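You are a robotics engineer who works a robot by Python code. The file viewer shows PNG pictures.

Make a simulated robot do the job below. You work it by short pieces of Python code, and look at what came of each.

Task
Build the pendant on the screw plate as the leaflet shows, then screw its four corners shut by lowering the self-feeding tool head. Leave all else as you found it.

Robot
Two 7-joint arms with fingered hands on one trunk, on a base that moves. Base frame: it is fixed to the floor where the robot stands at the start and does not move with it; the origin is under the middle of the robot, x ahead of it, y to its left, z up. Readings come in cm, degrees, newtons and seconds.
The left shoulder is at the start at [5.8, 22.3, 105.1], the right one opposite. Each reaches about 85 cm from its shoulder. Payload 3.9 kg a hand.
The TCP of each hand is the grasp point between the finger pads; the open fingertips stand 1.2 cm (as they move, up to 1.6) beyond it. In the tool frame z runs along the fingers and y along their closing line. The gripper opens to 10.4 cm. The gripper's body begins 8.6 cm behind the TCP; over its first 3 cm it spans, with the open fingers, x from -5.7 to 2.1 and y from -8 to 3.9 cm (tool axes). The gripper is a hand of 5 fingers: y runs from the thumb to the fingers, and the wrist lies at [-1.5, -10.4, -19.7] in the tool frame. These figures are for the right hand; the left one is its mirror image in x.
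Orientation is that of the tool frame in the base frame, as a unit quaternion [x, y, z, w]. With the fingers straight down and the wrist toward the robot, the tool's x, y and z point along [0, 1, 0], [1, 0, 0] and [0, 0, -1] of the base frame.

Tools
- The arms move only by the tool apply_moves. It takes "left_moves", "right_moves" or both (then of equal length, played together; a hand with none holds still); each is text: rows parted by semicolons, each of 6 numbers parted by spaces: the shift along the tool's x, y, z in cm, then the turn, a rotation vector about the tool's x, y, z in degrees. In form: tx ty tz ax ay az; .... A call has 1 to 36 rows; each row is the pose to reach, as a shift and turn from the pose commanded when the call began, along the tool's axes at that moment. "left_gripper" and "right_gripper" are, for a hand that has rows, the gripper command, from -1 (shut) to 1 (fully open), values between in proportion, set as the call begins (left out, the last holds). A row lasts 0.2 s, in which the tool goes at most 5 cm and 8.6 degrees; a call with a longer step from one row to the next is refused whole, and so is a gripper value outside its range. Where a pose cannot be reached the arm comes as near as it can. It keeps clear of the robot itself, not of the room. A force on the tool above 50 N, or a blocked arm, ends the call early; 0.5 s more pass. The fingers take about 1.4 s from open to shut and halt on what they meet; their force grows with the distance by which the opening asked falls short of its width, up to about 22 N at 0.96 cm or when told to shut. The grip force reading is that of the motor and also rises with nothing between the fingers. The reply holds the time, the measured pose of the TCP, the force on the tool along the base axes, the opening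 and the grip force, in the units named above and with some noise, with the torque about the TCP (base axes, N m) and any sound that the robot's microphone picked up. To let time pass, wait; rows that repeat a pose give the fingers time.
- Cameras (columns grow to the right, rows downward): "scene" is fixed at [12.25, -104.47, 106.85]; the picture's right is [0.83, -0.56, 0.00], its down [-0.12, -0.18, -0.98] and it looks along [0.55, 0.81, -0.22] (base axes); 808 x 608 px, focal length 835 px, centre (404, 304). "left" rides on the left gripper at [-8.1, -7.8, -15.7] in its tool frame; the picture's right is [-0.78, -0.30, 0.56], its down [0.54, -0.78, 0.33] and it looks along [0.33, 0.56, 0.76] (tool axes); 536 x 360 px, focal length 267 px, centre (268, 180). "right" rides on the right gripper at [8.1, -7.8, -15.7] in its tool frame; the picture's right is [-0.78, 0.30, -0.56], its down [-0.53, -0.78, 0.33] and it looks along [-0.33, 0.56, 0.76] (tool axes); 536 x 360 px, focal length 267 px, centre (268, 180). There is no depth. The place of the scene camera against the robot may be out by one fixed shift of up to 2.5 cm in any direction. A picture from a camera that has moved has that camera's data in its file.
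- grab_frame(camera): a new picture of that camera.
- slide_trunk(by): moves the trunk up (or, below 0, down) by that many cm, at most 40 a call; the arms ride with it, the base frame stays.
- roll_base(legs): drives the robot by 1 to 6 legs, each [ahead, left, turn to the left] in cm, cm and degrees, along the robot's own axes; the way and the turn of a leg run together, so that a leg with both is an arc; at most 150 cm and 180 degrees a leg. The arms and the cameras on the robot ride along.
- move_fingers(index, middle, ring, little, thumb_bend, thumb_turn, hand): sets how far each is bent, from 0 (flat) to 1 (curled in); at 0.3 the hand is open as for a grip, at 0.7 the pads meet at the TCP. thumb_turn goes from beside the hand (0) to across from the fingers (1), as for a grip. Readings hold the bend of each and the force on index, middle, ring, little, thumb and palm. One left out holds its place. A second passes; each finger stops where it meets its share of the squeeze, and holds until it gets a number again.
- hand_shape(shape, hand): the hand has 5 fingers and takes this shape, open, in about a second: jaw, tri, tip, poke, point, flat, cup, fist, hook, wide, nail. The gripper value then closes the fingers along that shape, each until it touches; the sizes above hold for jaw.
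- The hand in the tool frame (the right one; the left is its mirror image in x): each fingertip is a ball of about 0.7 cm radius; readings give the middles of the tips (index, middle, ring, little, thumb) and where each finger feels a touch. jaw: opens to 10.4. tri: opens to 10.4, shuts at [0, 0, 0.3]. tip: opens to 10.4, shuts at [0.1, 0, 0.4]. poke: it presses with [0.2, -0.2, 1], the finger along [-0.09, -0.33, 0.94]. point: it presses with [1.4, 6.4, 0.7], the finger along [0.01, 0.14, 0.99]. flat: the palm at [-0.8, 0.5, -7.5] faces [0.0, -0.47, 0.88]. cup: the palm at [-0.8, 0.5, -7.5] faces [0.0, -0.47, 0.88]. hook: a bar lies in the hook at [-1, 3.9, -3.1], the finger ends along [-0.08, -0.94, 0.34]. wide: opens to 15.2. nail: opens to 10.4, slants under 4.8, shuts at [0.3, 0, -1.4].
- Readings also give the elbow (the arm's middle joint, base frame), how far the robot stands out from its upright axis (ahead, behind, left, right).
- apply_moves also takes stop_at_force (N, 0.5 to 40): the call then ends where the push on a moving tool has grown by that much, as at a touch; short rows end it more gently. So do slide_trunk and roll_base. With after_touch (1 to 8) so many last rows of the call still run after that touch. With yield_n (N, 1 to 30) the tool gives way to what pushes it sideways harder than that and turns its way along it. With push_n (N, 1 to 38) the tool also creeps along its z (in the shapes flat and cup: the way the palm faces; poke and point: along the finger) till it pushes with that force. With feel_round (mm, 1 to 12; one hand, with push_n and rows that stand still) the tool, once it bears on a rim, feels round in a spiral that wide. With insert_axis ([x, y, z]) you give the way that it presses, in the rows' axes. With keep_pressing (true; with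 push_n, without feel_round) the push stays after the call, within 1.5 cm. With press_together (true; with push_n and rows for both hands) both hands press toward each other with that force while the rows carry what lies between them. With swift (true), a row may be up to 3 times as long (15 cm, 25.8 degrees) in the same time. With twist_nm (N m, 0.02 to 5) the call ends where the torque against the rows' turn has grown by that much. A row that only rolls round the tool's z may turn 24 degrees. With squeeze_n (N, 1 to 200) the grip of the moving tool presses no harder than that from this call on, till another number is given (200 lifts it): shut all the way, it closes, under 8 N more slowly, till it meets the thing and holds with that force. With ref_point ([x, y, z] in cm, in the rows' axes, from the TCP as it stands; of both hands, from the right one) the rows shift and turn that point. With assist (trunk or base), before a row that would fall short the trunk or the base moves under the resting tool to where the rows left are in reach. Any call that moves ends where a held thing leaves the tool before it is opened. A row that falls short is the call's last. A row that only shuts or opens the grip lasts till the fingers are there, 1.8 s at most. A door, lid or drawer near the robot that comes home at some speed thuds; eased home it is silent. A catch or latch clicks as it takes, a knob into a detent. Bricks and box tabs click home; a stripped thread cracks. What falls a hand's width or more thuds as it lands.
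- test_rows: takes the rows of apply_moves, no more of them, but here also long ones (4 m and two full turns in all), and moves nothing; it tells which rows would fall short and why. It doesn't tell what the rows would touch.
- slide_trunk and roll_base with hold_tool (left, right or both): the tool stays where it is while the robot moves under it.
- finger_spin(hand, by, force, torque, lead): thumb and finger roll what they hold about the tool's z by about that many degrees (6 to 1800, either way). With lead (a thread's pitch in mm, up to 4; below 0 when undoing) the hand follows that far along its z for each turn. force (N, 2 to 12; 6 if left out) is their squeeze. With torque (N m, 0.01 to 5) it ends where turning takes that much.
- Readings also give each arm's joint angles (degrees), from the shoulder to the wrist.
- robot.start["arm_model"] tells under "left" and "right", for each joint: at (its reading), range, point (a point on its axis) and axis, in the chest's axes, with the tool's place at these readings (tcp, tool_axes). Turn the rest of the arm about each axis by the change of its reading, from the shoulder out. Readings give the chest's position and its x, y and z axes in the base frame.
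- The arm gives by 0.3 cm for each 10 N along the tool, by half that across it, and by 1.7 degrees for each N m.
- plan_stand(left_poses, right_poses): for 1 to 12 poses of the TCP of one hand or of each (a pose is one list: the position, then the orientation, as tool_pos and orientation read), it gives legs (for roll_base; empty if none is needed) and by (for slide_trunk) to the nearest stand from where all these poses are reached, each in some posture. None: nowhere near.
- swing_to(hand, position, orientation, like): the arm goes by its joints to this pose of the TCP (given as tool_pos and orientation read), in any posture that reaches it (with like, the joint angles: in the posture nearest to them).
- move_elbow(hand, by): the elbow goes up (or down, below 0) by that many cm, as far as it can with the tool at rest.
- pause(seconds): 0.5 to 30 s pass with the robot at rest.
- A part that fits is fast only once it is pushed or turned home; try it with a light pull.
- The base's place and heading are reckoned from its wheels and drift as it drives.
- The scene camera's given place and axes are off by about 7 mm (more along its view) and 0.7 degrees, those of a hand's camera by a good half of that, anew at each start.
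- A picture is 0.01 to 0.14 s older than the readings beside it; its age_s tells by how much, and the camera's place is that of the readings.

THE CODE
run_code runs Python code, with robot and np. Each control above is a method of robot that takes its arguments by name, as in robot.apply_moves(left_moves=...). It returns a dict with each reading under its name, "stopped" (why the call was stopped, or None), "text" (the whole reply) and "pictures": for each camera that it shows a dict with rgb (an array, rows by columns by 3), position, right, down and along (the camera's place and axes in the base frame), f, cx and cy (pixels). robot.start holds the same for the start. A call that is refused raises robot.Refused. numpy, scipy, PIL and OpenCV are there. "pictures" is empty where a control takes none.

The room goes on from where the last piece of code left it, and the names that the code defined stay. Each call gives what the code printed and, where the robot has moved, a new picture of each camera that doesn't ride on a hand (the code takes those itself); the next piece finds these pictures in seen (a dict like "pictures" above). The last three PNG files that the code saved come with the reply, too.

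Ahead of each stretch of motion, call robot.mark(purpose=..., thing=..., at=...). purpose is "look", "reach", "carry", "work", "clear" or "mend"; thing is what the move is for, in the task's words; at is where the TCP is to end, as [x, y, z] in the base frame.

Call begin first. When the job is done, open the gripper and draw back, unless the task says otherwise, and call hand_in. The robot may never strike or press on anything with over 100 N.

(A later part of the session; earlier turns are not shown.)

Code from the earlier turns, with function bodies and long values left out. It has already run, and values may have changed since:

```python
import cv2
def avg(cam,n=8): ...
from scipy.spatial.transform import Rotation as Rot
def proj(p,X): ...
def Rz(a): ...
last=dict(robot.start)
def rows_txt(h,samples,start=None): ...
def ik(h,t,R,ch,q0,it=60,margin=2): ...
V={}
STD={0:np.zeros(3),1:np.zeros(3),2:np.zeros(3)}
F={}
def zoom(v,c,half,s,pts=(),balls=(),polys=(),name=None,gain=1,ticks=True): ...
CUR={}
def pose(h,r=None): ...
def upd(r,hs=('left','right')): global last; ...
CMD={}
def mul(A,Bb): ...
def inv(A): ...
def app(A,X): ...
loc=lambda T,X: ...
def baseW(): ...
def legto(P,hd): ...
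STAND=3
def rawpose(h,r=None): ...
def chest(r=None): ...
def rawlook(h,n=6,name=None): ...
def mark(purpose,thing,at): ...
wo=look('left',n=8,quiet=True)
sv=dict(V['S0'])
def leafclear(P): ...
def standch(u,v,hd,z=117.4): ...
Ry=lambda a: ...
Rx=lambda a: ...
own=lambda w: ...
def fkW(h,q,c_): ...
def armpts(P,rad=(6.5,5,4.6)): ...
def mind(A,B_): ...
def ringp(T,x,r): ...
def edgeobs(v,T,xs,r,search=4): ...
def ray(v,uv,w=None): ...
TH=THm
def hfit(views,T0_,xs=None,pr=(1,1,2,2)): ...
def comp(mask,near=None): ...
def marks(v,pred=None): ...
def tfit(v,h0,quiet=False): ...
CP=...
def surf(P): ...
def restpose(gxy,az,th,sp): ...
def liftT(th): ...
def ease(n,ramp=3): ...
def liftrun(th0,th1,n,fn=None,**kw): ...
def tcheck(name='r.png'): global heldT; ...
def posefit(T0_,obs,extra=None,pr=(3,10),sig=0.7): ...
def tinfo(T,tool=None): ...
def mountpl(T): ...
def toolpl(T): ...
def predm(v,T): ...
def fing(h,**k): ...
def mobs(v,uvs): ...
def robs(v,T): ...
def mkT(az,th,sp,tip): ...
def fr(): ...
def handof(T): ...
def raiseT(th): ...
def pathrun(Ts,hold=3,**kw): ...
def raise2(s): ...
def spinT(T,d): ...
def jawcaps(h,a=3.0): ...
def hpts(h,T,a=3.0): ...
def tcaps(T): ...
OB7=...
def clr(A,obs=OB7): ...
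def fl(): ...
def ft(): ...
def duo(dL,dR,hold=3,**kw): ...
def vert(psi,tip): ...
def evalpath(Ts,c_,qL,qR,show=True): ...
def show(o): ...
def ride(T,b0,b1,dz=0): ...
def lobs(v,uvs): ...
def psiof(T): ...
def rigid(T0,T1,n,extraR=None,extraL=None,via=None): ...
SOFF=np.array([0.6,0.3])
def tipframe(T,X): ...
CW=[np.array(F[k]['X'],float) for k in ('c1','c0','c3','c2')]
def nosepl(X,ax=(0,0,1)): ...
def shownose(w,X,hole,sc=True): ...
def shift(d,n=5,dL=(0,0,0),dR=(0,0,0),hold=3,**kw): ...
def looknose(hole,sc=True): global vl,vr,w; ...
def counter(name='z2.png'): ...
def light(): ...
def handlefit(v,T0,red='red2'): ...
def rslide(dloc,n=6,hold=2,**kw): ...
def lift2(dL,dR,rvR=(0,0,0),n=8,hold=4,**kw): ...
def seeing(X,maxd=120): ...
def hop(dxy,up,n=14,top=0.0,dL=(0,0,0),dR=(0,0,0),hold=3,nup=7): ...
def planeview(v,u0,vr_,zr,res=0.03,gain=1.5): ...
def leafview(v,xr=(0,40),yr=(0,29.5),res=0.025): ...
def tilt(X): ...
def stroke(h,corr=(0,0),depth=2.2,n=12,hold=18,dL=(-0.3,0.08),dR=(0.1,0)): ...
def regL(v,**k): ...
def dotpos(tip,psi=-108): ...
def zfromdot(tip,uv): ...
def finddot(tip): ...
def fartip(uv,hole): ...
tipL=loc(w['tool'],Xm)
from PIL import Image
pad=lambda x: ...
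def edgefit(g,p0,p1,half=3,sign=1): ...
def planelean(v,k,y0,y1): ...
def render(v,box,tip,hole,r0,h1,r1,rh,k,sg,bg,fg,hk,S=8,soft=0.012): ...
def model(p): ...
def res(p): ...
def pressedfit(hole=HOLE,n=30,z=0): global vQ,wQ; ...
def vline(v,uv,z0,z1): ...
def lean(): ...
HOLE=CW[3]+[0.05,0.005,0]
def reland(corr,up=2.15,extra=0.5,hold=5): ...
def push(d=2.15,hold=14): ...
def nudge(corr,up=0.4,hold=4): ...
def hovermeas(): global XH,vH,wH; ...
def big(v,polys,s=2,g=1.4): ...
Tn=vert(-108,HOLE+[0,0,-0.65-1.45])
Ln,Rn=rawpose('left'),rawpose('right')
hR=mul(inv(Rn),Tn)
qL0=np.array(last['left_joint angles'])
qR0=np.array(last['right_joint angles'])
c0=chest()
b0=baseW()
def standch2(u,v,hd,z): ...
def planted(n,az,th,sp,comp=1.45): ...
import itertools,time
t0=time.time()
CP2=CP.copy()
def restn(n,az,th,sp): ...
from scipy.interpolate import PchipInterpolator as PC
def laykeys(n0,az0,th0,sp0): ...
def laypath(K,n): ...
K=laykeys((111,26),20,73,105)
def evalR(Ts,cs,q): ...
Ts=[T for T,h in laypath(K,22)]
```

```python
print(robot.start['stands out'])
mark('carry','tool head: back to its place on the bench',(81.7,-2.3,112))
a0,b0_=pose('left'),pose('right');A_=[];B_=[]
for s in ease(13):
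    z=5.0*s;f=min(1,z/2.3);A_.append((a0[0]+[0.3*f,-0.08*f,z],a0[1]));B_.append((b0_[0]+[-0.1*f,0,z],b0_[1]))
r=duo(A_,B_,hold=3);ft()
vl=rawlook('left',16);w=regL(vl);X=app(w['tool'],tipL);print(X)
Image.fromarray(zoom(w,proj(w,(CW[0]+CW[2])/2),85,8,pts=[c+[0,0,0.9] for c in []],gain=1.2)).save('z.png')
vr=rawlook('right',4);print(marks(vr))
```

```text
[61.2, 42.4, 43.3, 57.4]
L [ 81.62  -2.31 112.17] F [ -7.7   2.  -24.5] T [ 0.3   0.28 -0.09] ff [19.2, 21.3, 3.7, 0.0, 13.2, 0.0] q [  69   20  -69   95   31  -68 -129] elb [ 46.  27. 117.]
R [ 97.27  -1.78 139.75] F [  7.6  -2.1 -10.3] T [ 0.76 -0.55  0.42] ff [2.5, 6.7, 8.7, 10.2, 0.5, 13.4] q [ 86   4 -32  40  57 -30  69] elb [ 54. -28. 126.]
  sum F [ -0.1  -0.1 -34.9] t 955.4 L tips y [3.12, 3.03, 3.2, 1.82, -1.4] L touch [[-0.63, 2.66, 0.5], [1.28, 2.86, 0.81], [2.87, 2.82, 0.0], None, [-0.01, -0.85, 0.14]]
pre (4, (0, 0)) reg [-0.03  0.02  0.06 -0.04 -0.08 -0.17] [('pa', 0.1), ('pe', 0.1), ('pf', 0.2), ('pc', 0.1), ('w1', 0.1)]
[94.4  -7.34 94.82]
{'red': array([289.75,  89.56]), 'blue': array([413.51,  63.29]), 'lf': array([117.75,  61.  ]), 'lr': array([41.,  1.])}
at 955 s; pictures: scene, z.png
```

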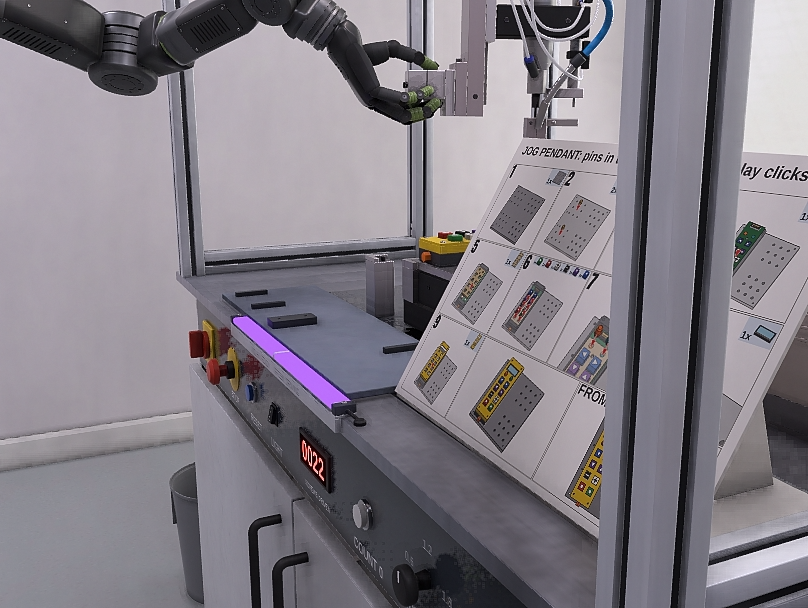

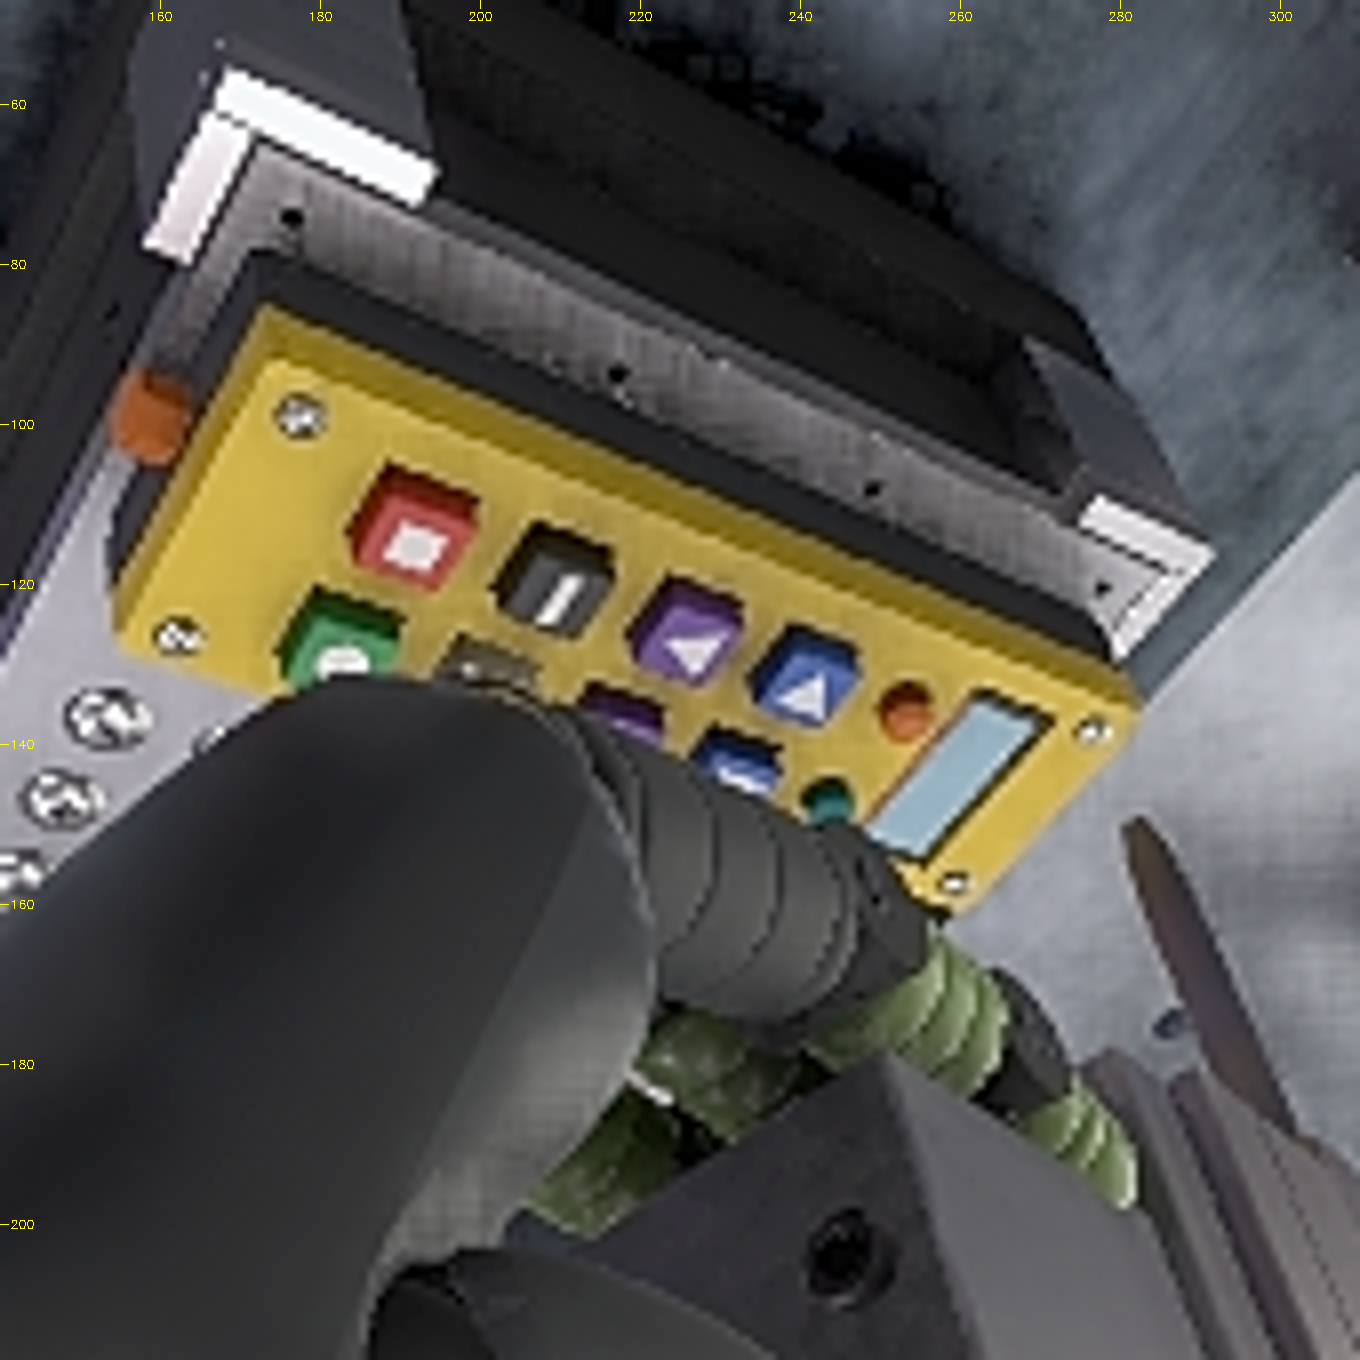

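```python
b0=baseW();b0=np.r_[b0[0],b0[1]];b1=np.array([24.3,2.5,24.0]);leg=legto(b1[:2],b1[2]);print(b0,leg)
qL0=np.array(last['left_joint angles']);qR0=np.array(last['right_joint angles']);c0=chest()
Ln,Rn=rawpose('left'),rawpose('right');Tn=vert(-108,X+[0,0,-0.65]);hL=mul(inv(Ln),Tn);hR=mul(inv(Rn),Tn)
def arcpt(b0,leg,s):
    a=np.radians(leg[2]*s);k=1 if abs(a)<1e-6 else np.sin(a/2)/(a/2);return np.r_[b0[:2]+Rz(b0[2]+leg[2]*s/2)[:2,:2]@np.array(leg[:2])*s*k,b0[2]+leg[2]*s]
for s in np.linspace(0,1,7):
    b=arcpt(b0,leg,s);c_=ride(c0,b0,b);PL=fkW('left',qL0,c_)[2];PR=fkW('right',qR0,c_)[2];T=ride(Tn,b0,b)
    AL=np.r_[hpts('left',ride(Ln,b0,b),1.8),armpts(PL)];AR_=np.r_[hpts('right',ride(Rn,b0,b),1),armpts(PR)]
    print(np.round(b,1),np.round(T[0],1),min(clr(AL).items(),key=lambda x:x[1]),min(clr(AR_).items(),key=lambda x:x[1]),min(clr(tcaps(T)).items(),key=lambda x:x[1]),np.round(PL[3]),np.round(PL[5]))
for z in (127,122,117):
    c_=standch2(*b1,z);T=ride(Tn,b0,b1,z-127.3);o=evalpath([T],c_,qL0,qR0)[0];show(o)
K=laykeys((110.5,26),20,73,105);Ts=[T for T,h in laypath(K,22)];c_=standch2(*b1,117);o0=evalpath([Ts[0]],c_,qL0,qR0)[0];show(o0);o=evalR(Ts,[c_]*len(Ts),o0['qR'])
print('    emax',round(max(x[1] for x in o),2),'clr',min((x[3] for x in o),key=lambda x:x[1]),[np.round(o[i][0]).astype(int).tolist() for i in (6,12,21)],np.round(o[-1][2][3]))
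```

```text
[18.56 -7.16  5.2 ] [8.02, 7.94, 18.8]
[18.6 -7.2  5.2] [94.4 -7.3 94.2] ('upr', 11.4) ('pend', 35.4) ('pend', 8.8) [ 47.  27. 116.] [ 62.   2. 123.]
[19.7 -5.7  8.3] [95.5 -1.7 94.2] ('upr', 9.2) ('pend', 33.5) ('pend', 9.8) [ 46.  30. 116.] [ 63.   6. 123.]
[20.8 -4.2 11.5] [96.2  3.9 94.2] ('upr', 7.6) ('pend', 31.9) ('pend', 13.1) [ 45.  33. 116.] [ 63.   9. 123.]
[21.8 -2.6 14.6] [96.7  9.6 94.2] ('upr', 6.7) ('panel', 26.8) ('post3', 14.8) [ 44.  36. 116.] [ 63.  13. 123.]
[22.7 -0.9 17.7] [96.8 15.4 94.2] ('upr', 5.8) ('panel', 21.1) ('post3', 17.7) [ 43.  39. 116.] [ 63.  17. 123.]
[23.6  0.8 20.9] [96.6 21.1 94.2] ('upr', 4.7) ('panel', 15.4) ('panel', 18.7) [ 42.  41. 116.] [ 63.  21. 123.]
[24.3  2.5 24. ] [96.1 26.8 94.2] ('upr', 3.3) ('panel', 9.7) ('panel', 13.5) [ 40.  44. 116.] [ 63.  25. 123.]
[96. 27. 94.] e 0.02 LR 15.7 RT 10.5 ('upr', 3.6) ('panel', 9.7) leaf 36.9 qL [  69   19  -69   91   32  -67 -130] qR [ 88   2 -31  32  63 -29  61] [ 40.  43. 116.] [ 64.  -4. 127.]
[96. 27. 89.] e 0.01 LR 16.0 RT 10.5 ('upr', 3.3) ('panel', 9.7) leaf 33.0 qL [  70   19  -69   93   31  -68 -129] qR [ 87   3 -32  38  59 -30  66] [ 40.  44. 111.] [ 65.  -4. 121.]
[96. 27. 84.] e 0.0 LR 16.2 RT 10.4 ('upr', 2.9) ('panel', 9.7) leaf 30.0 qL [  70   19  -69   95   30  -69 -129] qR [ 86   5 -32  43  56 -31  71] [ 41.  44. 106.] [ 66.  -5. 115.]
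[111.  26.  79.] e 0.0 LR 16.1 RT 10.8 ('bench', 3.2) ('pend', 12.4) leaf 26.1 qL [  60   -2  -72   56   -9  -41 -112] qR [ 74   8 -22  43 100 -26   9] [ 44.  33. 100.] [ 66.  -7. 108.]
    emax 0.02 clr ('pend', 7.4) [[63, 16, -20, 58, 113, -71, -17], [60, 15, -36, 67, 96, -74, -28], [65, -8, -56, 29, 68, -50, -39]] [ 60.   1. 103.]
at 955 s; pictures: none, as the robot has not moved
```

```python
leg=legto([24.3,2.5],23.4);print(leg)
mark('carry','tool head: back to its place on the bench',(79,26,112))
r=upd(robot.roll_base(legs=[leg],stop_at_force=25));CMD.clear();print(r['stopped'],{k:r[k] for k in r if k in('heard','cut short') or 'stopped in' in k},baseW())
for h in ('left','right'): last[h+'_mean force']=r.get(h+'_mean force',r[h+'_contact_force'])
ft();vr=rawlook('right',4);print(marks(vr));vl=rawlook('left',10)
X=app(rawpose('left'),tipL);print(X,tilt(X))
Image.fromarray(big(vl,toolpl(TH)+[np.array([[73,19.8,80.72],[106.8,19.8,80.72],[106.8,0,80.72],[73,0,80.72]])],3)).save('l.png')
```

```text
[7.98, 7.98, 18.2]
None {} (array([24.14,  2.5 ]), 23.2)
L [ 82.81  26.98 112.15] F [ -7.5  -0.3 -24.6] T [ 0.19  0.42 -0.13] ff [19.0, 21.3, 3.7, 0.1, 13.3, 0.0] q [  69   20  -69   95   31  -68 -129] elb [ 39.  43. 117.]
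R [ 97.61  32.17 139.77] F [  8.5   1.4 -10.2] T [ 0.91 -0.18  0.41] ff [2.2, 6.6, 8.8, 10.0, 0.6, 13.6] q [ 86   4 -32  39  57 -30  69] elb [ 65.  -5. 127.]
  sum F [  0.9   1.1 -34.8] t 959.0 L tips y [3.12, 3.03, 3.2, 1.82, -1.4] L touch [[-0.63, 2.66, 0.57], [1.16, 2.8, 0.81], [2.78, 2.79, 0.0], None, [-0.03, -0.98, 0.15]]
{'red': array([289.  ,  90.21]), 'blue': array([519.5, 188.5]), 'lf': array([118.5,  61.5]), 'lr': array([41.5,  1. ])}
[96.52 26.17 94.7 ] (array([1.14, 0.26]), array([ 0.9 ,  0.21, 45.33]))
at 960 s; pictures: scene, l.png
```

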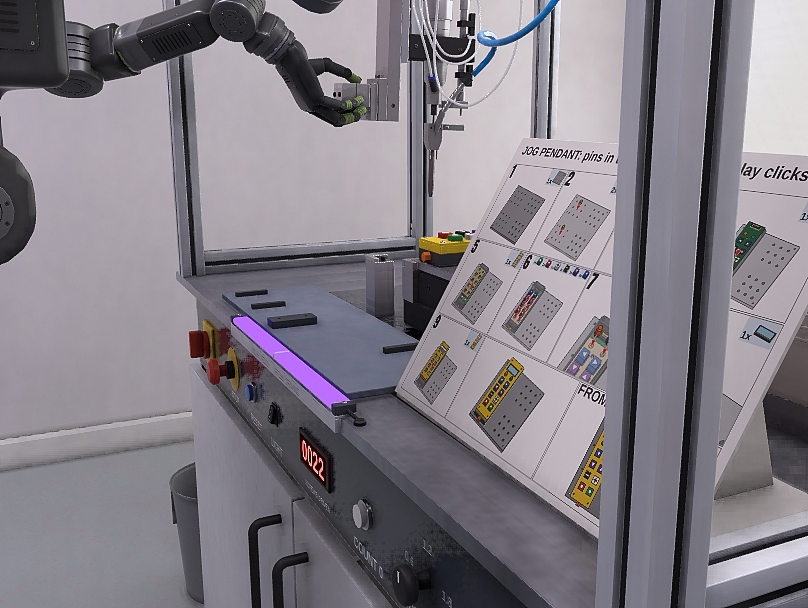

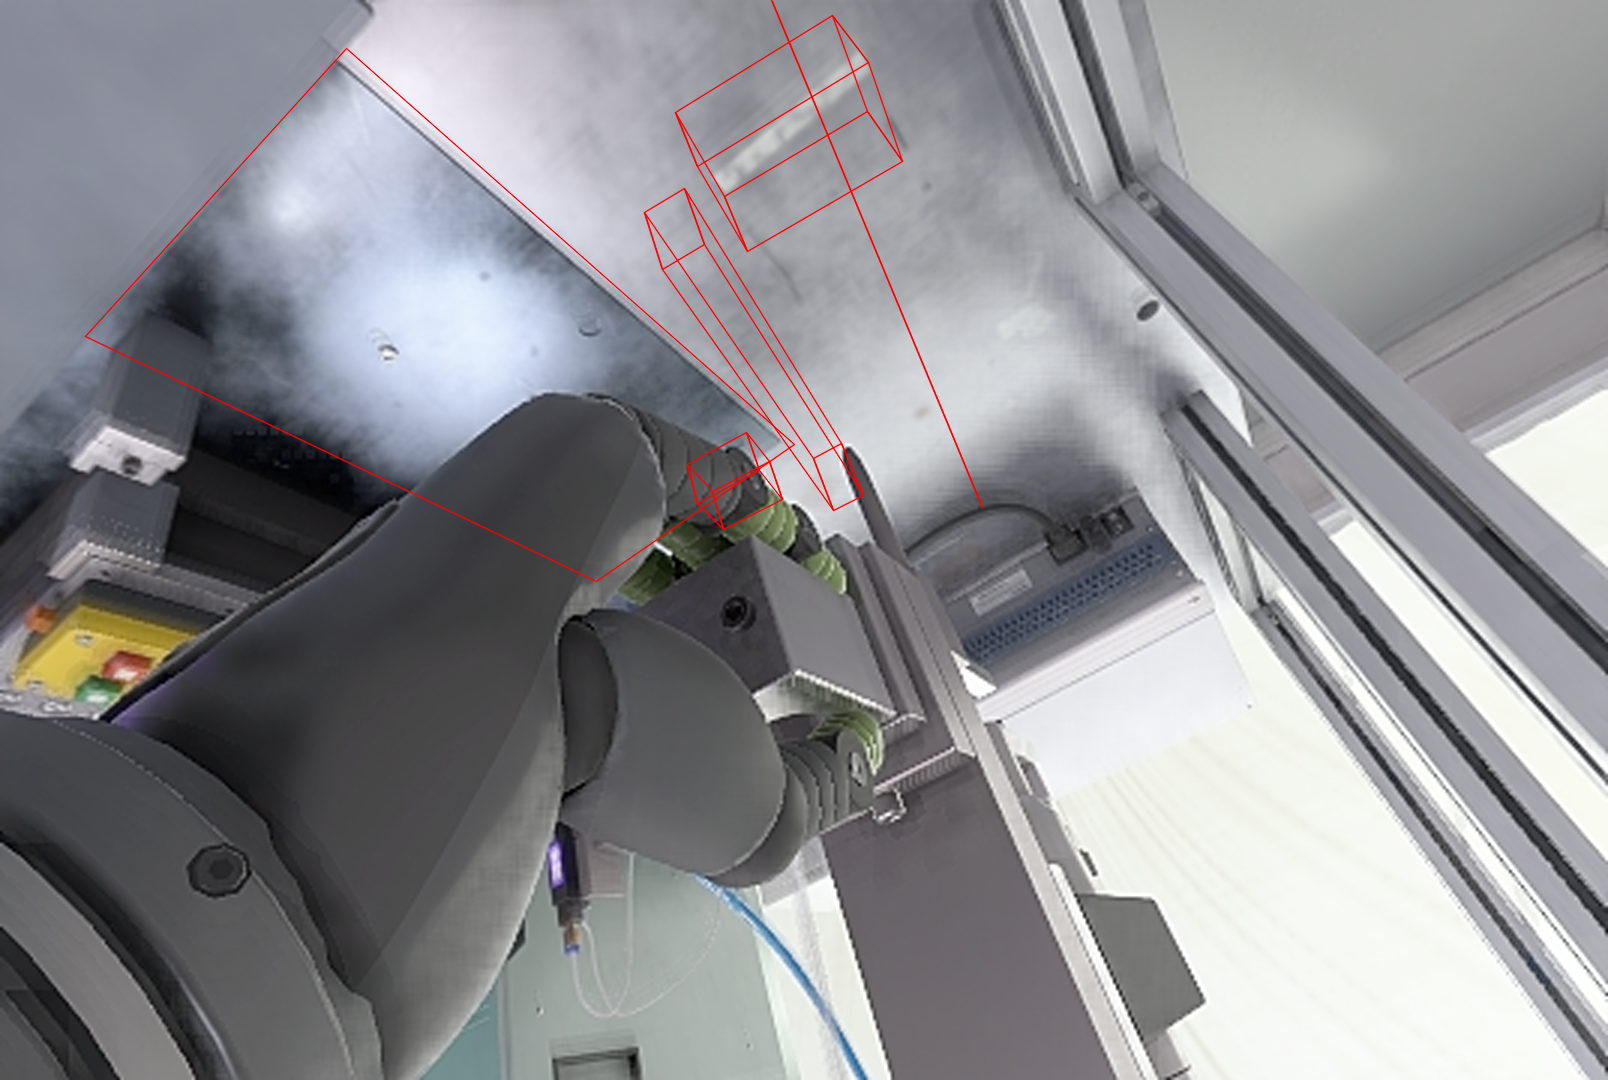

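```python
print({k:(np.round(v['X'],2).tolist(),v['kind'],v.get('gone')) for k,v in F.items()})
print(STD[STAND])
pts=[np.array(v['X']) for k,v in F.items() if not v.get('gone')]
Image.fromarray(np.hstack([zoom(vl,(75,170),75,6,pts=[p for p in pts if (p-vl['position'])@vl['along']>1],gain=1.3),zoom(vl,(200,110),75,6,pts=[p for p in pts if (p-vl['position'])@vl['along']>1]+[np.array([106.8,19.8,80.72])],gain=1.3)])).save('z.png')
```

```text
{'p00': ([79.02, -7.46, 89.02], 'dark', True), 'p01': ([79.0, -9.66, 89.02], 'dark', True), 'p02': ([78.99, -11.86, 89.02], 'dark', True), 'p10': ([81.34, -7.47, 89.02], 'dark', True), 'p11': ([81.32, -9.67, 89.02], 'dark', True), 'p12': ([81.3, -11.87, 89.02], 'dark', True), 'p20': ([83.63, -7.48, 89.02], 'dark', True), 'p21': ([83.62, -9.69, 89.02], 'dark', True), 'p22': ([83.61, -11.87, 89.02], 'dark', True), 'p30': ([89.04, -7.5, 89.01], 'dark', True), 'p31': ([89.03, -9.69, 89.02], 'dark', True), 'p32': ([89.02, -11.9, 89.02], 'dark', True), 'p40': ([91.36, -7.5, 89.01], 'dark', True), 'p41': ([91.36, -9.7, 88.99], 'dark', True), 'p42': ([91.33, -11.9, 89.01], 'dark', True), 'p50': ([93.66, -7.51, 89.01], 'dark', True), 'p51': ([93.65, -9.71, 89.01], 'dark', True), 'p52': ([93.63, -11.9, 89.01], 'dark', True), 'pa': ([77.9, -6.15, 89.06], 'dark', None), 'pb': ([77.85, -22.16, 89.06], 'dark', None), 'pc': ([94.73, -6.19, 89.07], 'dark', None), 'pd': ([94.68, -22.21, 89.05], 'dark', None), 'y1': ([63.44, -11.49, 82.44], 'dark', True), 'y2': ([58.83, -11.48, 82.44], 'dark', True), 'y3': ([63.38, -27.51, 82.44], 'dark', True), 'y4': ([58.77, -27.48, 82.46], 'dark', True), 'y5': ([62.39, -23.5, 82.42], 'dark', True), 'y6': ([59.79, -23.48, 82.43], 'dark', True), 'gO': ([70.36, -22.9, 82.06], 'orange', True), 'gT': ([67.76, -22.8, 82.06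], 'teal', True), 'g1': ([69.3, -16.8, 82.06], 'dark', True), 'g2': ([69.1, -21.75, 82.05], 'dark', True), 'kG': ([63.89, -4.74, 83.15], 'white', True), 'kR': ([66.28, -8.52, 83.15], 'white', True), 'kP': ([60.14, -7.34, 83.12], 'white', True), 'kK': ([70.89, -8.08, 83.13], 'white', True), 'kP2': ([67.97, -28.5, 83.13], 'white', True), 's1': ([71.8, -3.5, 83.86], 'dark', True), 's2': ([67.2, -3.47, 83.87], 'dark', True), 'b1': ([61.15, 11.22, 82.94], 'dark', True), 'b2': ([61.13, 6.29, 82.46], 'dark', True), 'b3': ([62.46, 12.31, 83.04], 'dark', True), 'b4': ([59.86, 12.32, 83.02], 'dark', True), 'kB1': ([63.74, 19.47, 83.14], 'white', True), 'kB2': ([60.64, 19.14, 83.16], 'white', True), 's3': ([71.92, 12.52, 83.87], 'dark', True), 's4': ([67.31, 12.54, 83.91], 'dark', True), 'w1': ([94.78, 7.63, 80.79], 'white', False), 'w2': ([83.0, 7.7, 80.76], 'white', None), 'pe': ([83.61, -6.26, 89.07], 'dark', None), 'pf': ([89.03, -6.29, 89.07], 'dark', None), 'hA': ([63.38, -2.04, 82.22], 'dark', None), 'hB': ([59.8, -2.02, 82.11], 'dark', None), 'sh0': ([78.29, -12.05, 91.77], 'dark', True), 'sh1': ([78.3, -7.45, 91.77], 'dark', True), 'sh2': ([94.3, -7.48, 91.78], 'dark', True), 'sh3': ([94.29, -12.08, 91.78], 'dark', True), 'c0': ([78.31, -12.01, 92.06], 'dark', True), 'c1': ([78.32, -7.41, 92.06], 'dark', None), 'c2': ([94.32, -7.44, 92.07], 'dark', None), 'c3': ([94.31, -12.04, 92.07], 'dark', None)}
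[ 0.67 -0.04  0.28]
at 960 s; pictures: z.png
```

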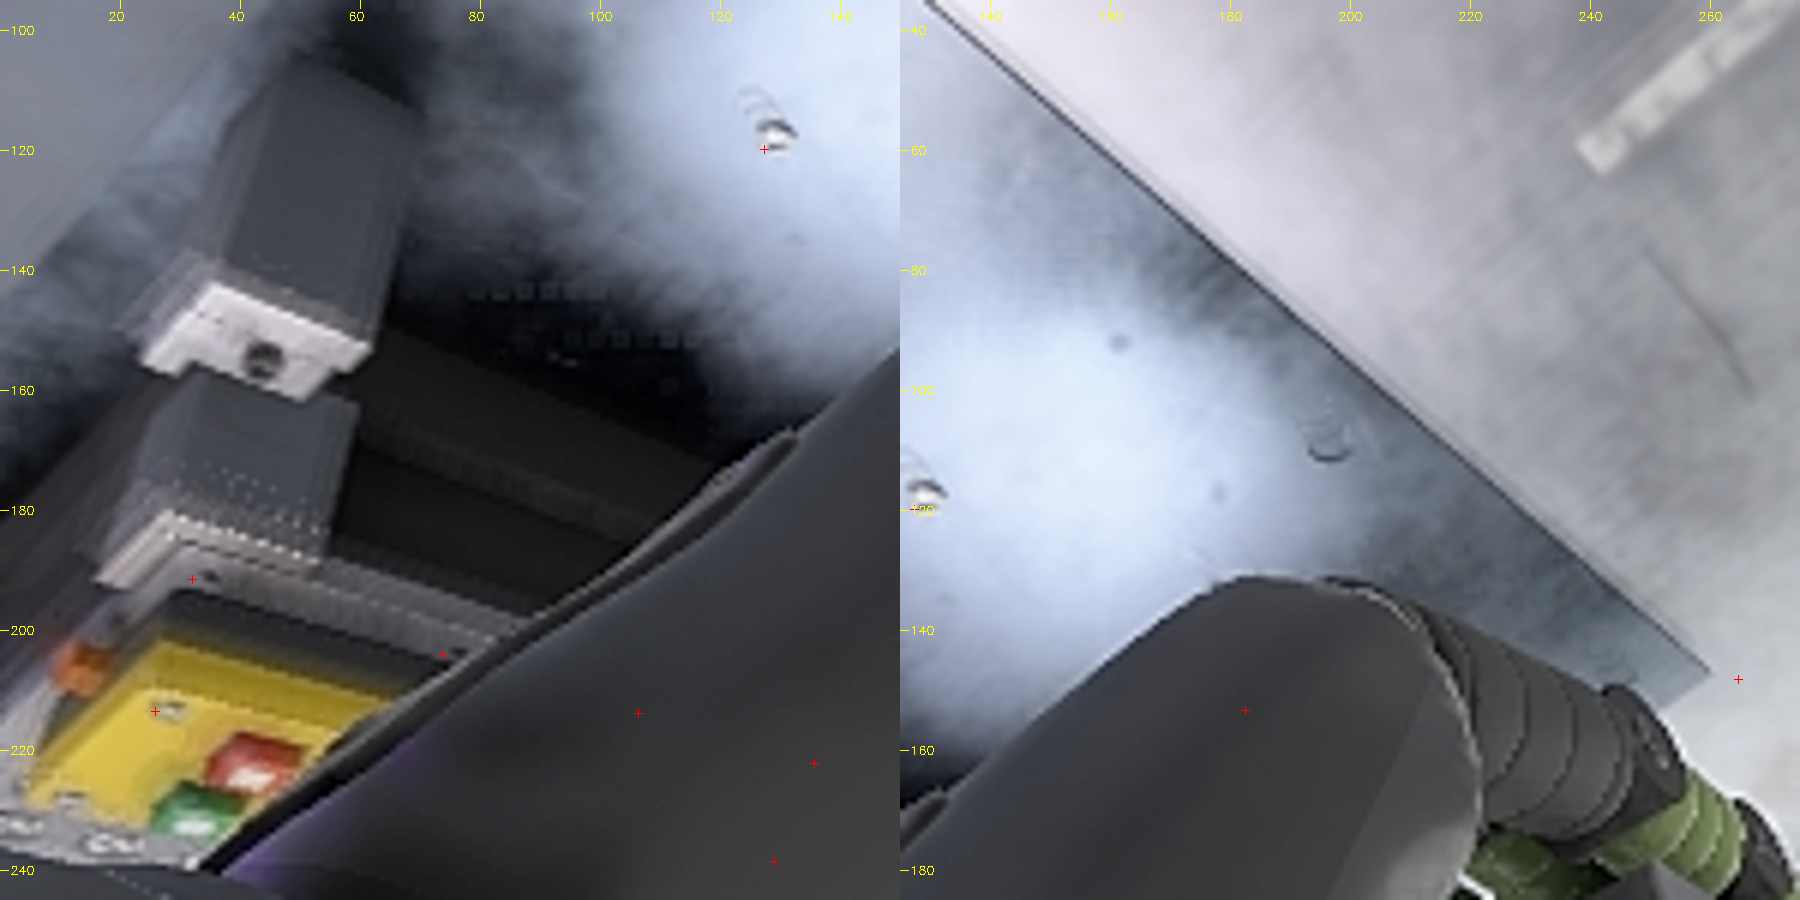

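```python
r=upd(robot.pause(seconds=0.5));print(baseW());ft();vl=rawlook('left',10)
pts=[np.array(F[k]['X']) for k in ('w2','pa','pe','c1','c0')]
Image.fromarray(np.hstack([zoom(vl,(75,170),75,6,pts=pts,gain=1.3),zoom(vl,(200,110),75,6,pts=pts+[np.array([106.8,19.8,80.72])],gain=1.3)])).save('z.png')
X=app(rawpose('left'),tipL);sv['rgb']=avg('scene',6)['rgb'];s2=dict(sv);s2['cx']=sv['cx']+SOFF[0];s2['cy']=sv['cy']+SOFF[1];print(X,proj(s2,X));Image.fromarray(zoom(s2,proj(s2,X),25,12,pts=[X],gain=1.3)).save('z2.png')
```

```text
(array([24.14,  2.5 ]), 23.2)
L [ 82.53  26.94 111.48] F [ -5.9   0.2 -21.2] T [ 0.15  0.26 -0.04] ff [18.2, 18.3, 3.3, 0.0, 14.2, 0.1] q [  69   20  -69   95   32  -69 -130] elb [ 40.  44. 116.]
R [ 97.74  31.98 139.15] F [  5.5   0.3 -13.9] T [ 0.99 -0.12  0.32] ff [2.4, 6.5, 8.3, 7.2, 0.4, 13.2] q [ 84   4 -31  39  59 -29  67] elb [ 65.  -6. 126.]
  sum F [ -0.5   0.5 -35.1] t 961.1 L tips y [3.12, 3.03, 3.2, 1.82, -1.4] L touch [[-0.56, 2.65, 0.47], [1.12, 2.83, 0.73], [2.79, 2.69, 0.02], None, [0.07, -0.88, 0.12]]
[95.85 26.2  93.72] [429.33 196.83]
at 961 s; pictures: scene, z.png, z2.png
```

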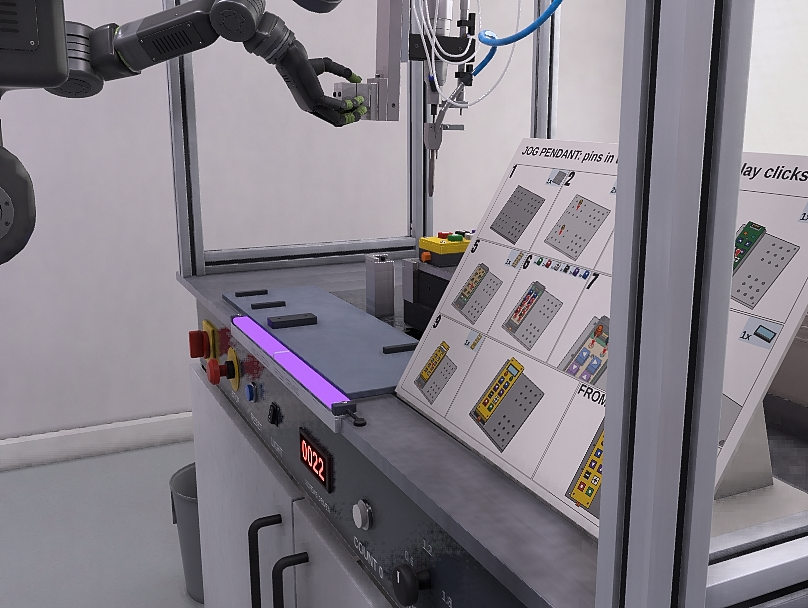

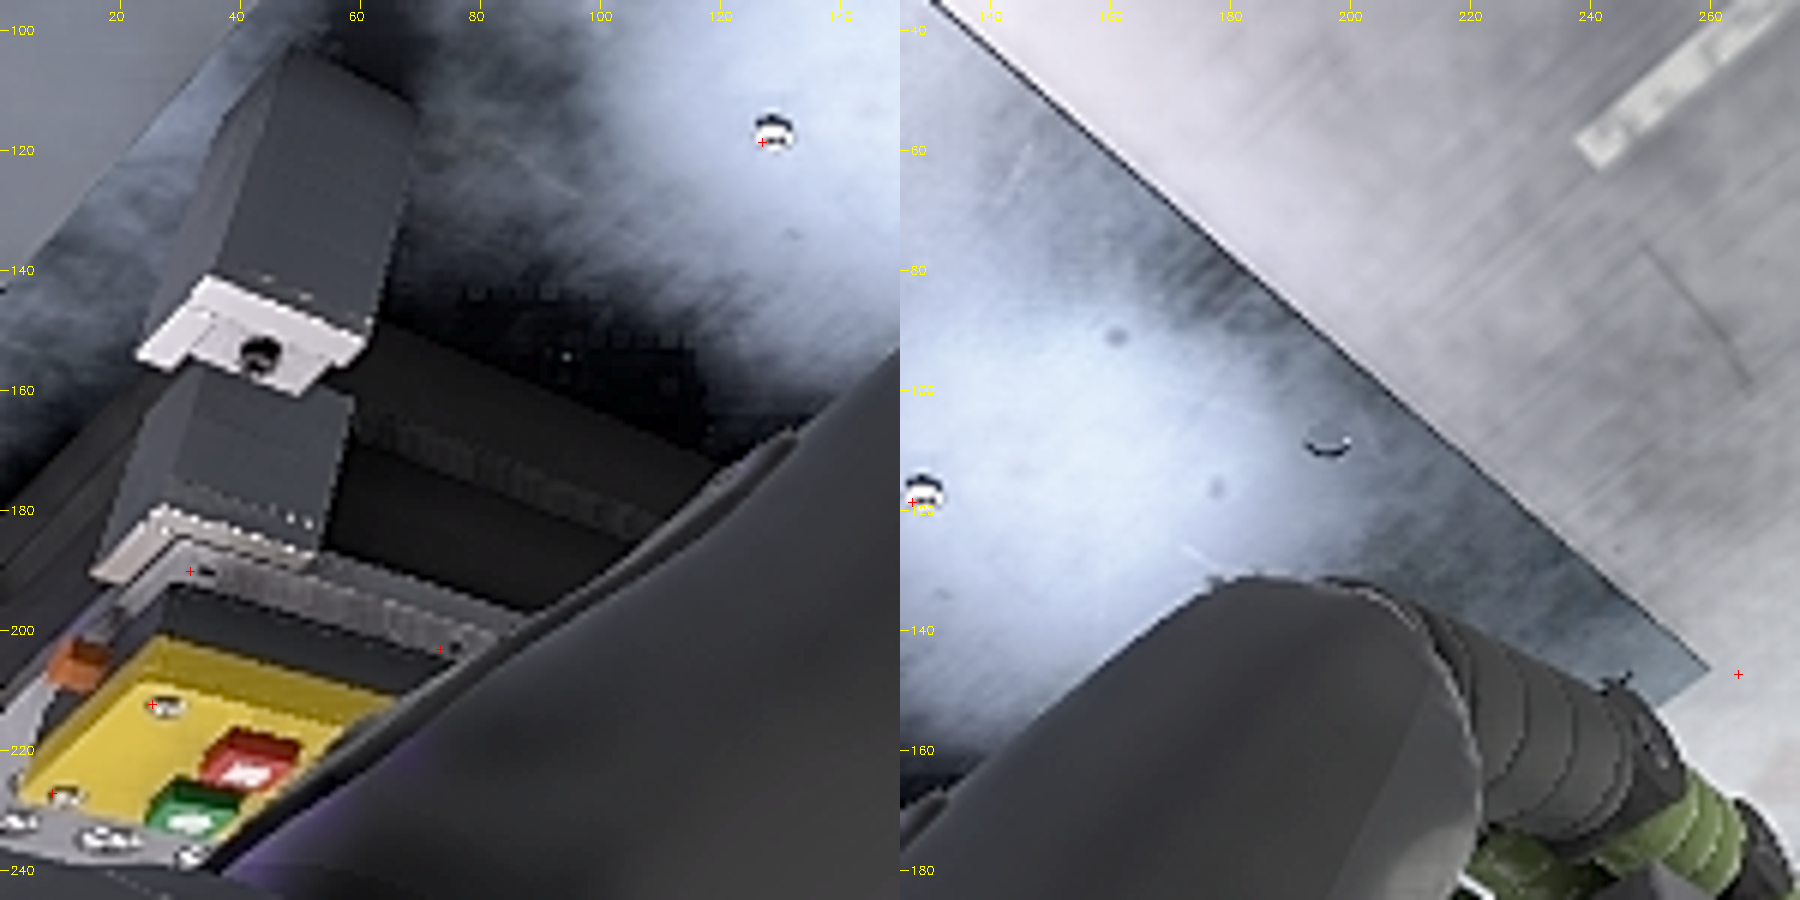

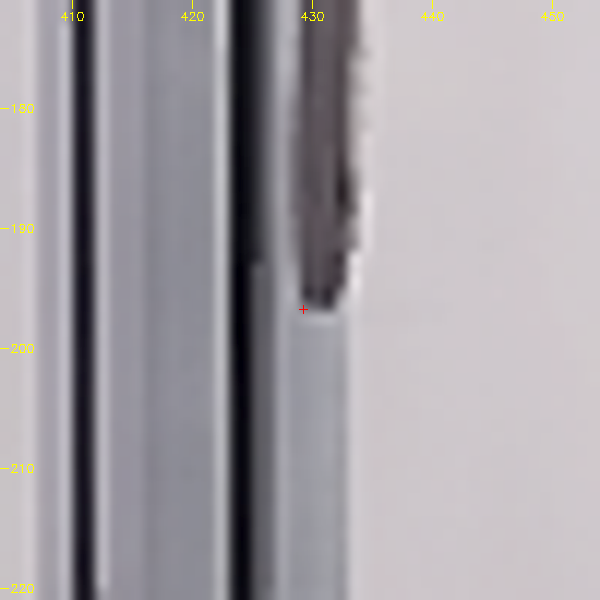

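```python
vr=rawlook('right',4);print(marks(vr));CUR.clear()
TL=mul(rawpose('left'),hL);TR=mul(rawpose('right'),hR);print(np.round(TL[0],2),np.round(TR[0],2),np.round(TL[1][:,0],3),np.round(TR[1][:,0],3),psiof(TL),psiof(TR))
T0=(TL[0],TL[1]);Tp=planted((110.5,26),20,73,105);T1=(Tp[0]+[0,0,10.3],Tp[1])
A_,B_=rigid(T0,T1,21,extraL=(0,0,0.4))
c_=chest();qL=np.array(last['left_joint angles']);qR=np.array(last['right_joint angles'])
for i in (0,5,10,15,20):
    qL,eL,PL=ik('left',*A_[i],c_,qL,margin=4);qR,eR,PR=ik('right',*B_[i],c_,qR,margin=4);print(np.round(A_[i][0],1),np.round(B_[i][0],1),round(eL,2),round(eR,2),np.round(qL),np.round(qR),min(clr(armpts(PL)).items(),key=lambda x:x[1]))
t=robot.test_rows(left_moves=rows_txt('left',A_,pose('left')),right_moves=rows_txt('right',B_,pose('right')));print(t['text'])
```

```text
{'red': array([287.83,  90.37]), 'lf': array([120.,  62.]), 'lr': array([41.83,  1.5 ])}
[95.82 26.28 93.16] [96.34 26.73 93.46] [-0.02  0.01 -1.  ] [-0.01  0.02 -1.  ] -89.7833083854151 -89.27870700372115
[ 82.7  26.9 111.3] [ 97.8  31.9 139.1] 0.0 0.01 [  68.   20.  -69.   94.   31.  -68. -129.] [ 84.   4. -31.  40.  60. -29.  66.] ('upr', 3.1)
[ 85.1  26.2 109.2] [ 97.9  30.9 138. ] 0.0 0.0 [  66.   16.  -71.   88.   23.  -62. -127.] [ 81.   5. -30.  41.  67. -26.  55.] ('upr', 3.5)
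[ 87.8  25.5 106.8] [ 98.1  29.8 136.5] 0.01 0.0 [  63.   12.  -73.   80.   13.  -56. -123.] [ 78.   6. -27.  42.  78. -25.  39.] ('upr', 4.4)
[ 90.6  24.8 104.3] [ 98.4  28.6 134.7] 0.02 0.0 [  61.    6.  -73.   68.    2.  -48. -117.] [ 75.   5. -21.  41.  91. -26.  18.] ('upr', 5.8)
[ 92.9  24.2 102.2] [ 98.7  27.6 133.1] 0.0 0.02 [  59.   -1.  -73.   55.   -8.  -40. -111.] [ 73.   4. -15.  39.  99. -29.   2.] ('upr', 7.8)
every row is in reach
left fingertips at the last pose, as now bent (base frame): [[96.9, 9.7, 100.4], [96.9, 8.0, 100.3], [96.4, 6.3, 100.0], [94.8, 4.8, 100.9], [95.2, 8.9, 104.5]]
right fingertips at the last pose, as now bent (base frame): [[98.6, 7.6, 133.7], [99.1, 7.6, 132.3], [98.9, 7.2, 130.9], [100.6, 9.3, 130.3], [100.3, 9.9, 132.0]]
at 961 s; pictures: scene
```

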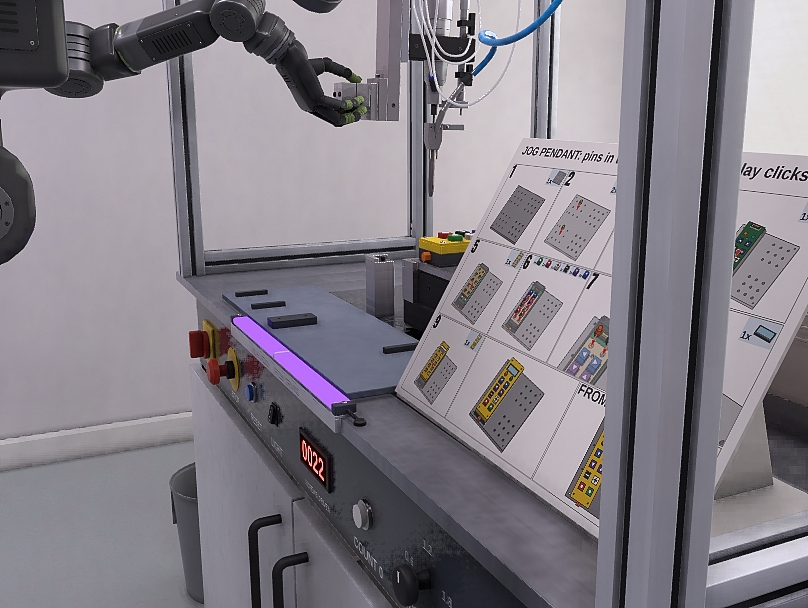

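```python
ss=np.linspace(0,1,27)[1:];ss=ss*ss*(3-2*ss)
A_,B_=rigid(T0,T1,ss,extraL=(0,0,0.4))
mark('carry','tool head: back to its place on the bench',(92.9,24.2,102.2))
r=duo(A_,B_,hold=3);ft();vr=rawlook('right',4);print(marks(vr));vl=rawlook('left',6);CUR.clear()
TL=mul(rawpose('left'),hL);TR=mul(rawpose('right'),hR);print(np.round(TL[0],2),np.round(TR[0],2),np.round(Rot.from_matrix(TL[1]).as_euler('ZYX',degrees=True),1),np.round(Rot.from_matrix(TR[1]).as_euler('ZYX',degrees=True),1))
Image.fromarray(big(vl,toolpl(TL),2)).save('l.png')
```

```text
L [ 93.17  24.21 102.19] F [ -4.8  -0.1 -25. ] T [ 0.1   0.44 -0.11] ff [18.7, 23.5, 3.6, 0.0, 14.5, 0.0] q [  59   -1  -73   55   -8  -40 -111] elb [ 43.  33. 111.]
R [ 98.72  27.44 133.49] F [ 5.   0.1 -9.6] T [ 0.87 -0.06  0.21] ff [2.9, 7.1, 8.5, 6.5, 1.2, 13.6] q [ 72   4 -13  40  96 -29   3] elb [ 64.  -7. 119.]
  sum F [  0.2   0.1 -34.6] t 966.9 L tips y [3.12, 3.03, 3.2, 1.82, -1.4] L touch [[-0.45, 2.73, 0.53], [1.29, 2.82, 0.81], [2.87, 2.78, -0.03], None, [-0.03, -0.85, 0.15]]
{'red': array([284.47,  93.83]), 'blue': array([373.5, 273.5]), 'lf': array([118.5 ,  64.83]), 'lr': array([38.17,  1.5 ])}
[111.24  26.14  88.68] [111.74  26.41  89.37] [ 19.8  73.3 104.7] [ 21.2  71.7 105.9]
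at 967 s; pictures: scene, l.png
```

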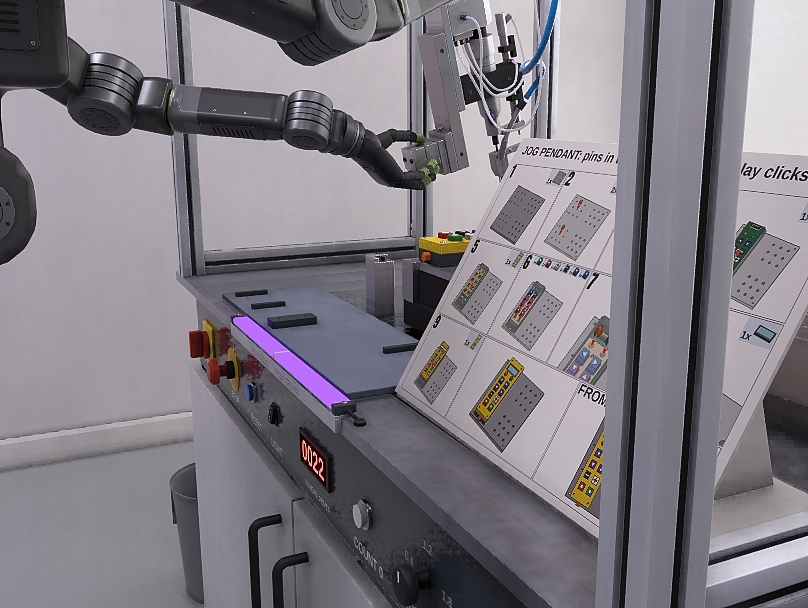

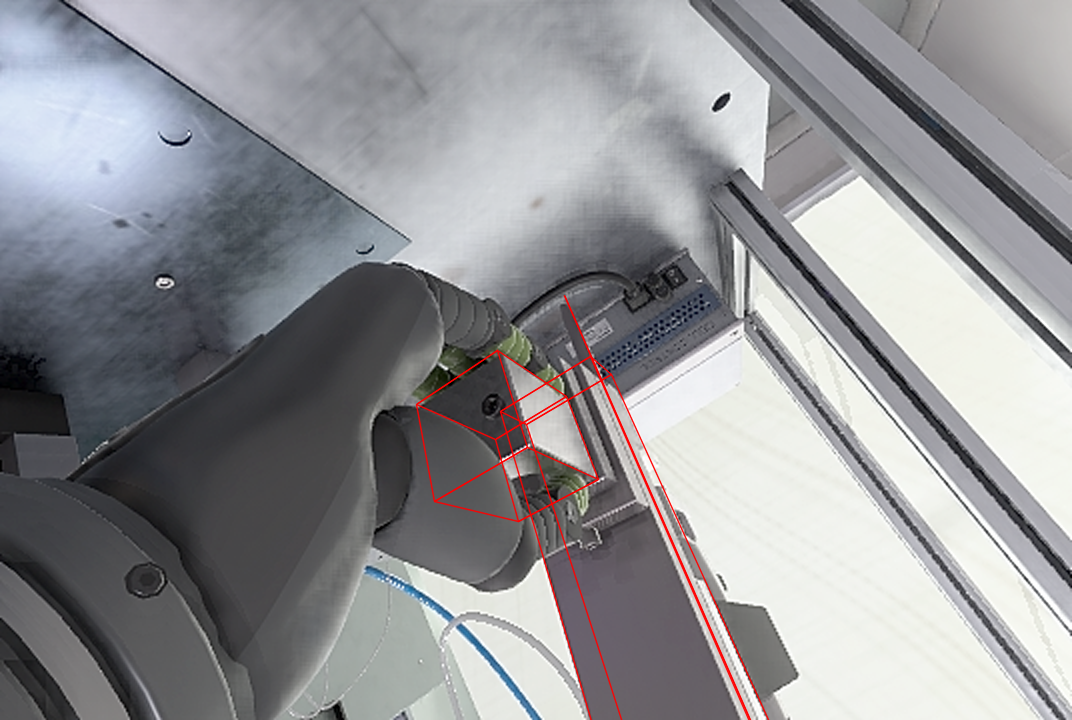

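```python
mark('carry','tool head: plant its nose on the bench',(93.2,24.2,92))
r=upd(robot.slide_trunk(by=-11.3,stop_at_force=18));CMD.clear();print(r['stopped'],{k:r[k] for k in r if k in('heard','cut short') or 'stopped in' in k})
r=upd(robot.pause(seconds=0.5));ft();print(chest()[0])
def where(show=True):
    global TL,TR,vr
    vr=rawlook('right',4);m=marks(vr);CUR.clear();TL=mul(rawpose('left'),hL);TR=mul(rawpose('right'),hR)
    print({k:np.round(x).tolist() for k,x in m.items()});print('TL',np.round(TL[0],2),np.round(Rot.from_matrix(TL[1]).as_euler('ZYX',degrees=True),1),'TR',np.round(TR[0],2),np.round(Rot.from_matrix(TR[1]).as_euler('ZYX',degrees=True),1))
where();vl=rawlook('left',6);CUR.clear();Image.fromarray(big(vl,toolpl(TL),2)).save('l.png')
```

```text
None {}
L [93.35 24.37 91.47] F [ -1.5   0.8 -21.5] T [0.18 0.27 0.  ] ff [18.0, 19.8, 3.6, 0.0, 15.1, 0.0] q [  62    1  -75   60   -8  -43 -109] elb [ 44.  34. 100.]
R [ 98.37  27.47 122.6 ] F [ 0.1 -1.  -1. ] T [ 0.35 -0.12  0.04] ff [2.8, 7.2, 8.9, 7.6, 2.5, 13.4] q [ 72  -2   2  48  74 -36  11] elb [ 64.  -4. 105.]
  sum F [ -1.5  -0.3 -22.4] t 975.1 L tips y [3.12, 3.03, 3.2, 1.82, -1.4] L touch [[-0.57, 2.65, 0.47], [1.17, 2.79, 0.67], [2.79, 2.87, -0.02], None, [0.05, -0.95, 0.06]]
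[ 24.14   1.75 115.77]
{'red': [285.0, 94.0], 'lf': [116.0, 64.0], 'lr': [37.0, 2.0]}
TL [111.62  26.26  78.22] [ 18.8  72.6 103.9] TR [111.76  25.89  78.61] [ 18.6  71.5 103.3]
at 975 s; pictures: scene, l.png
```

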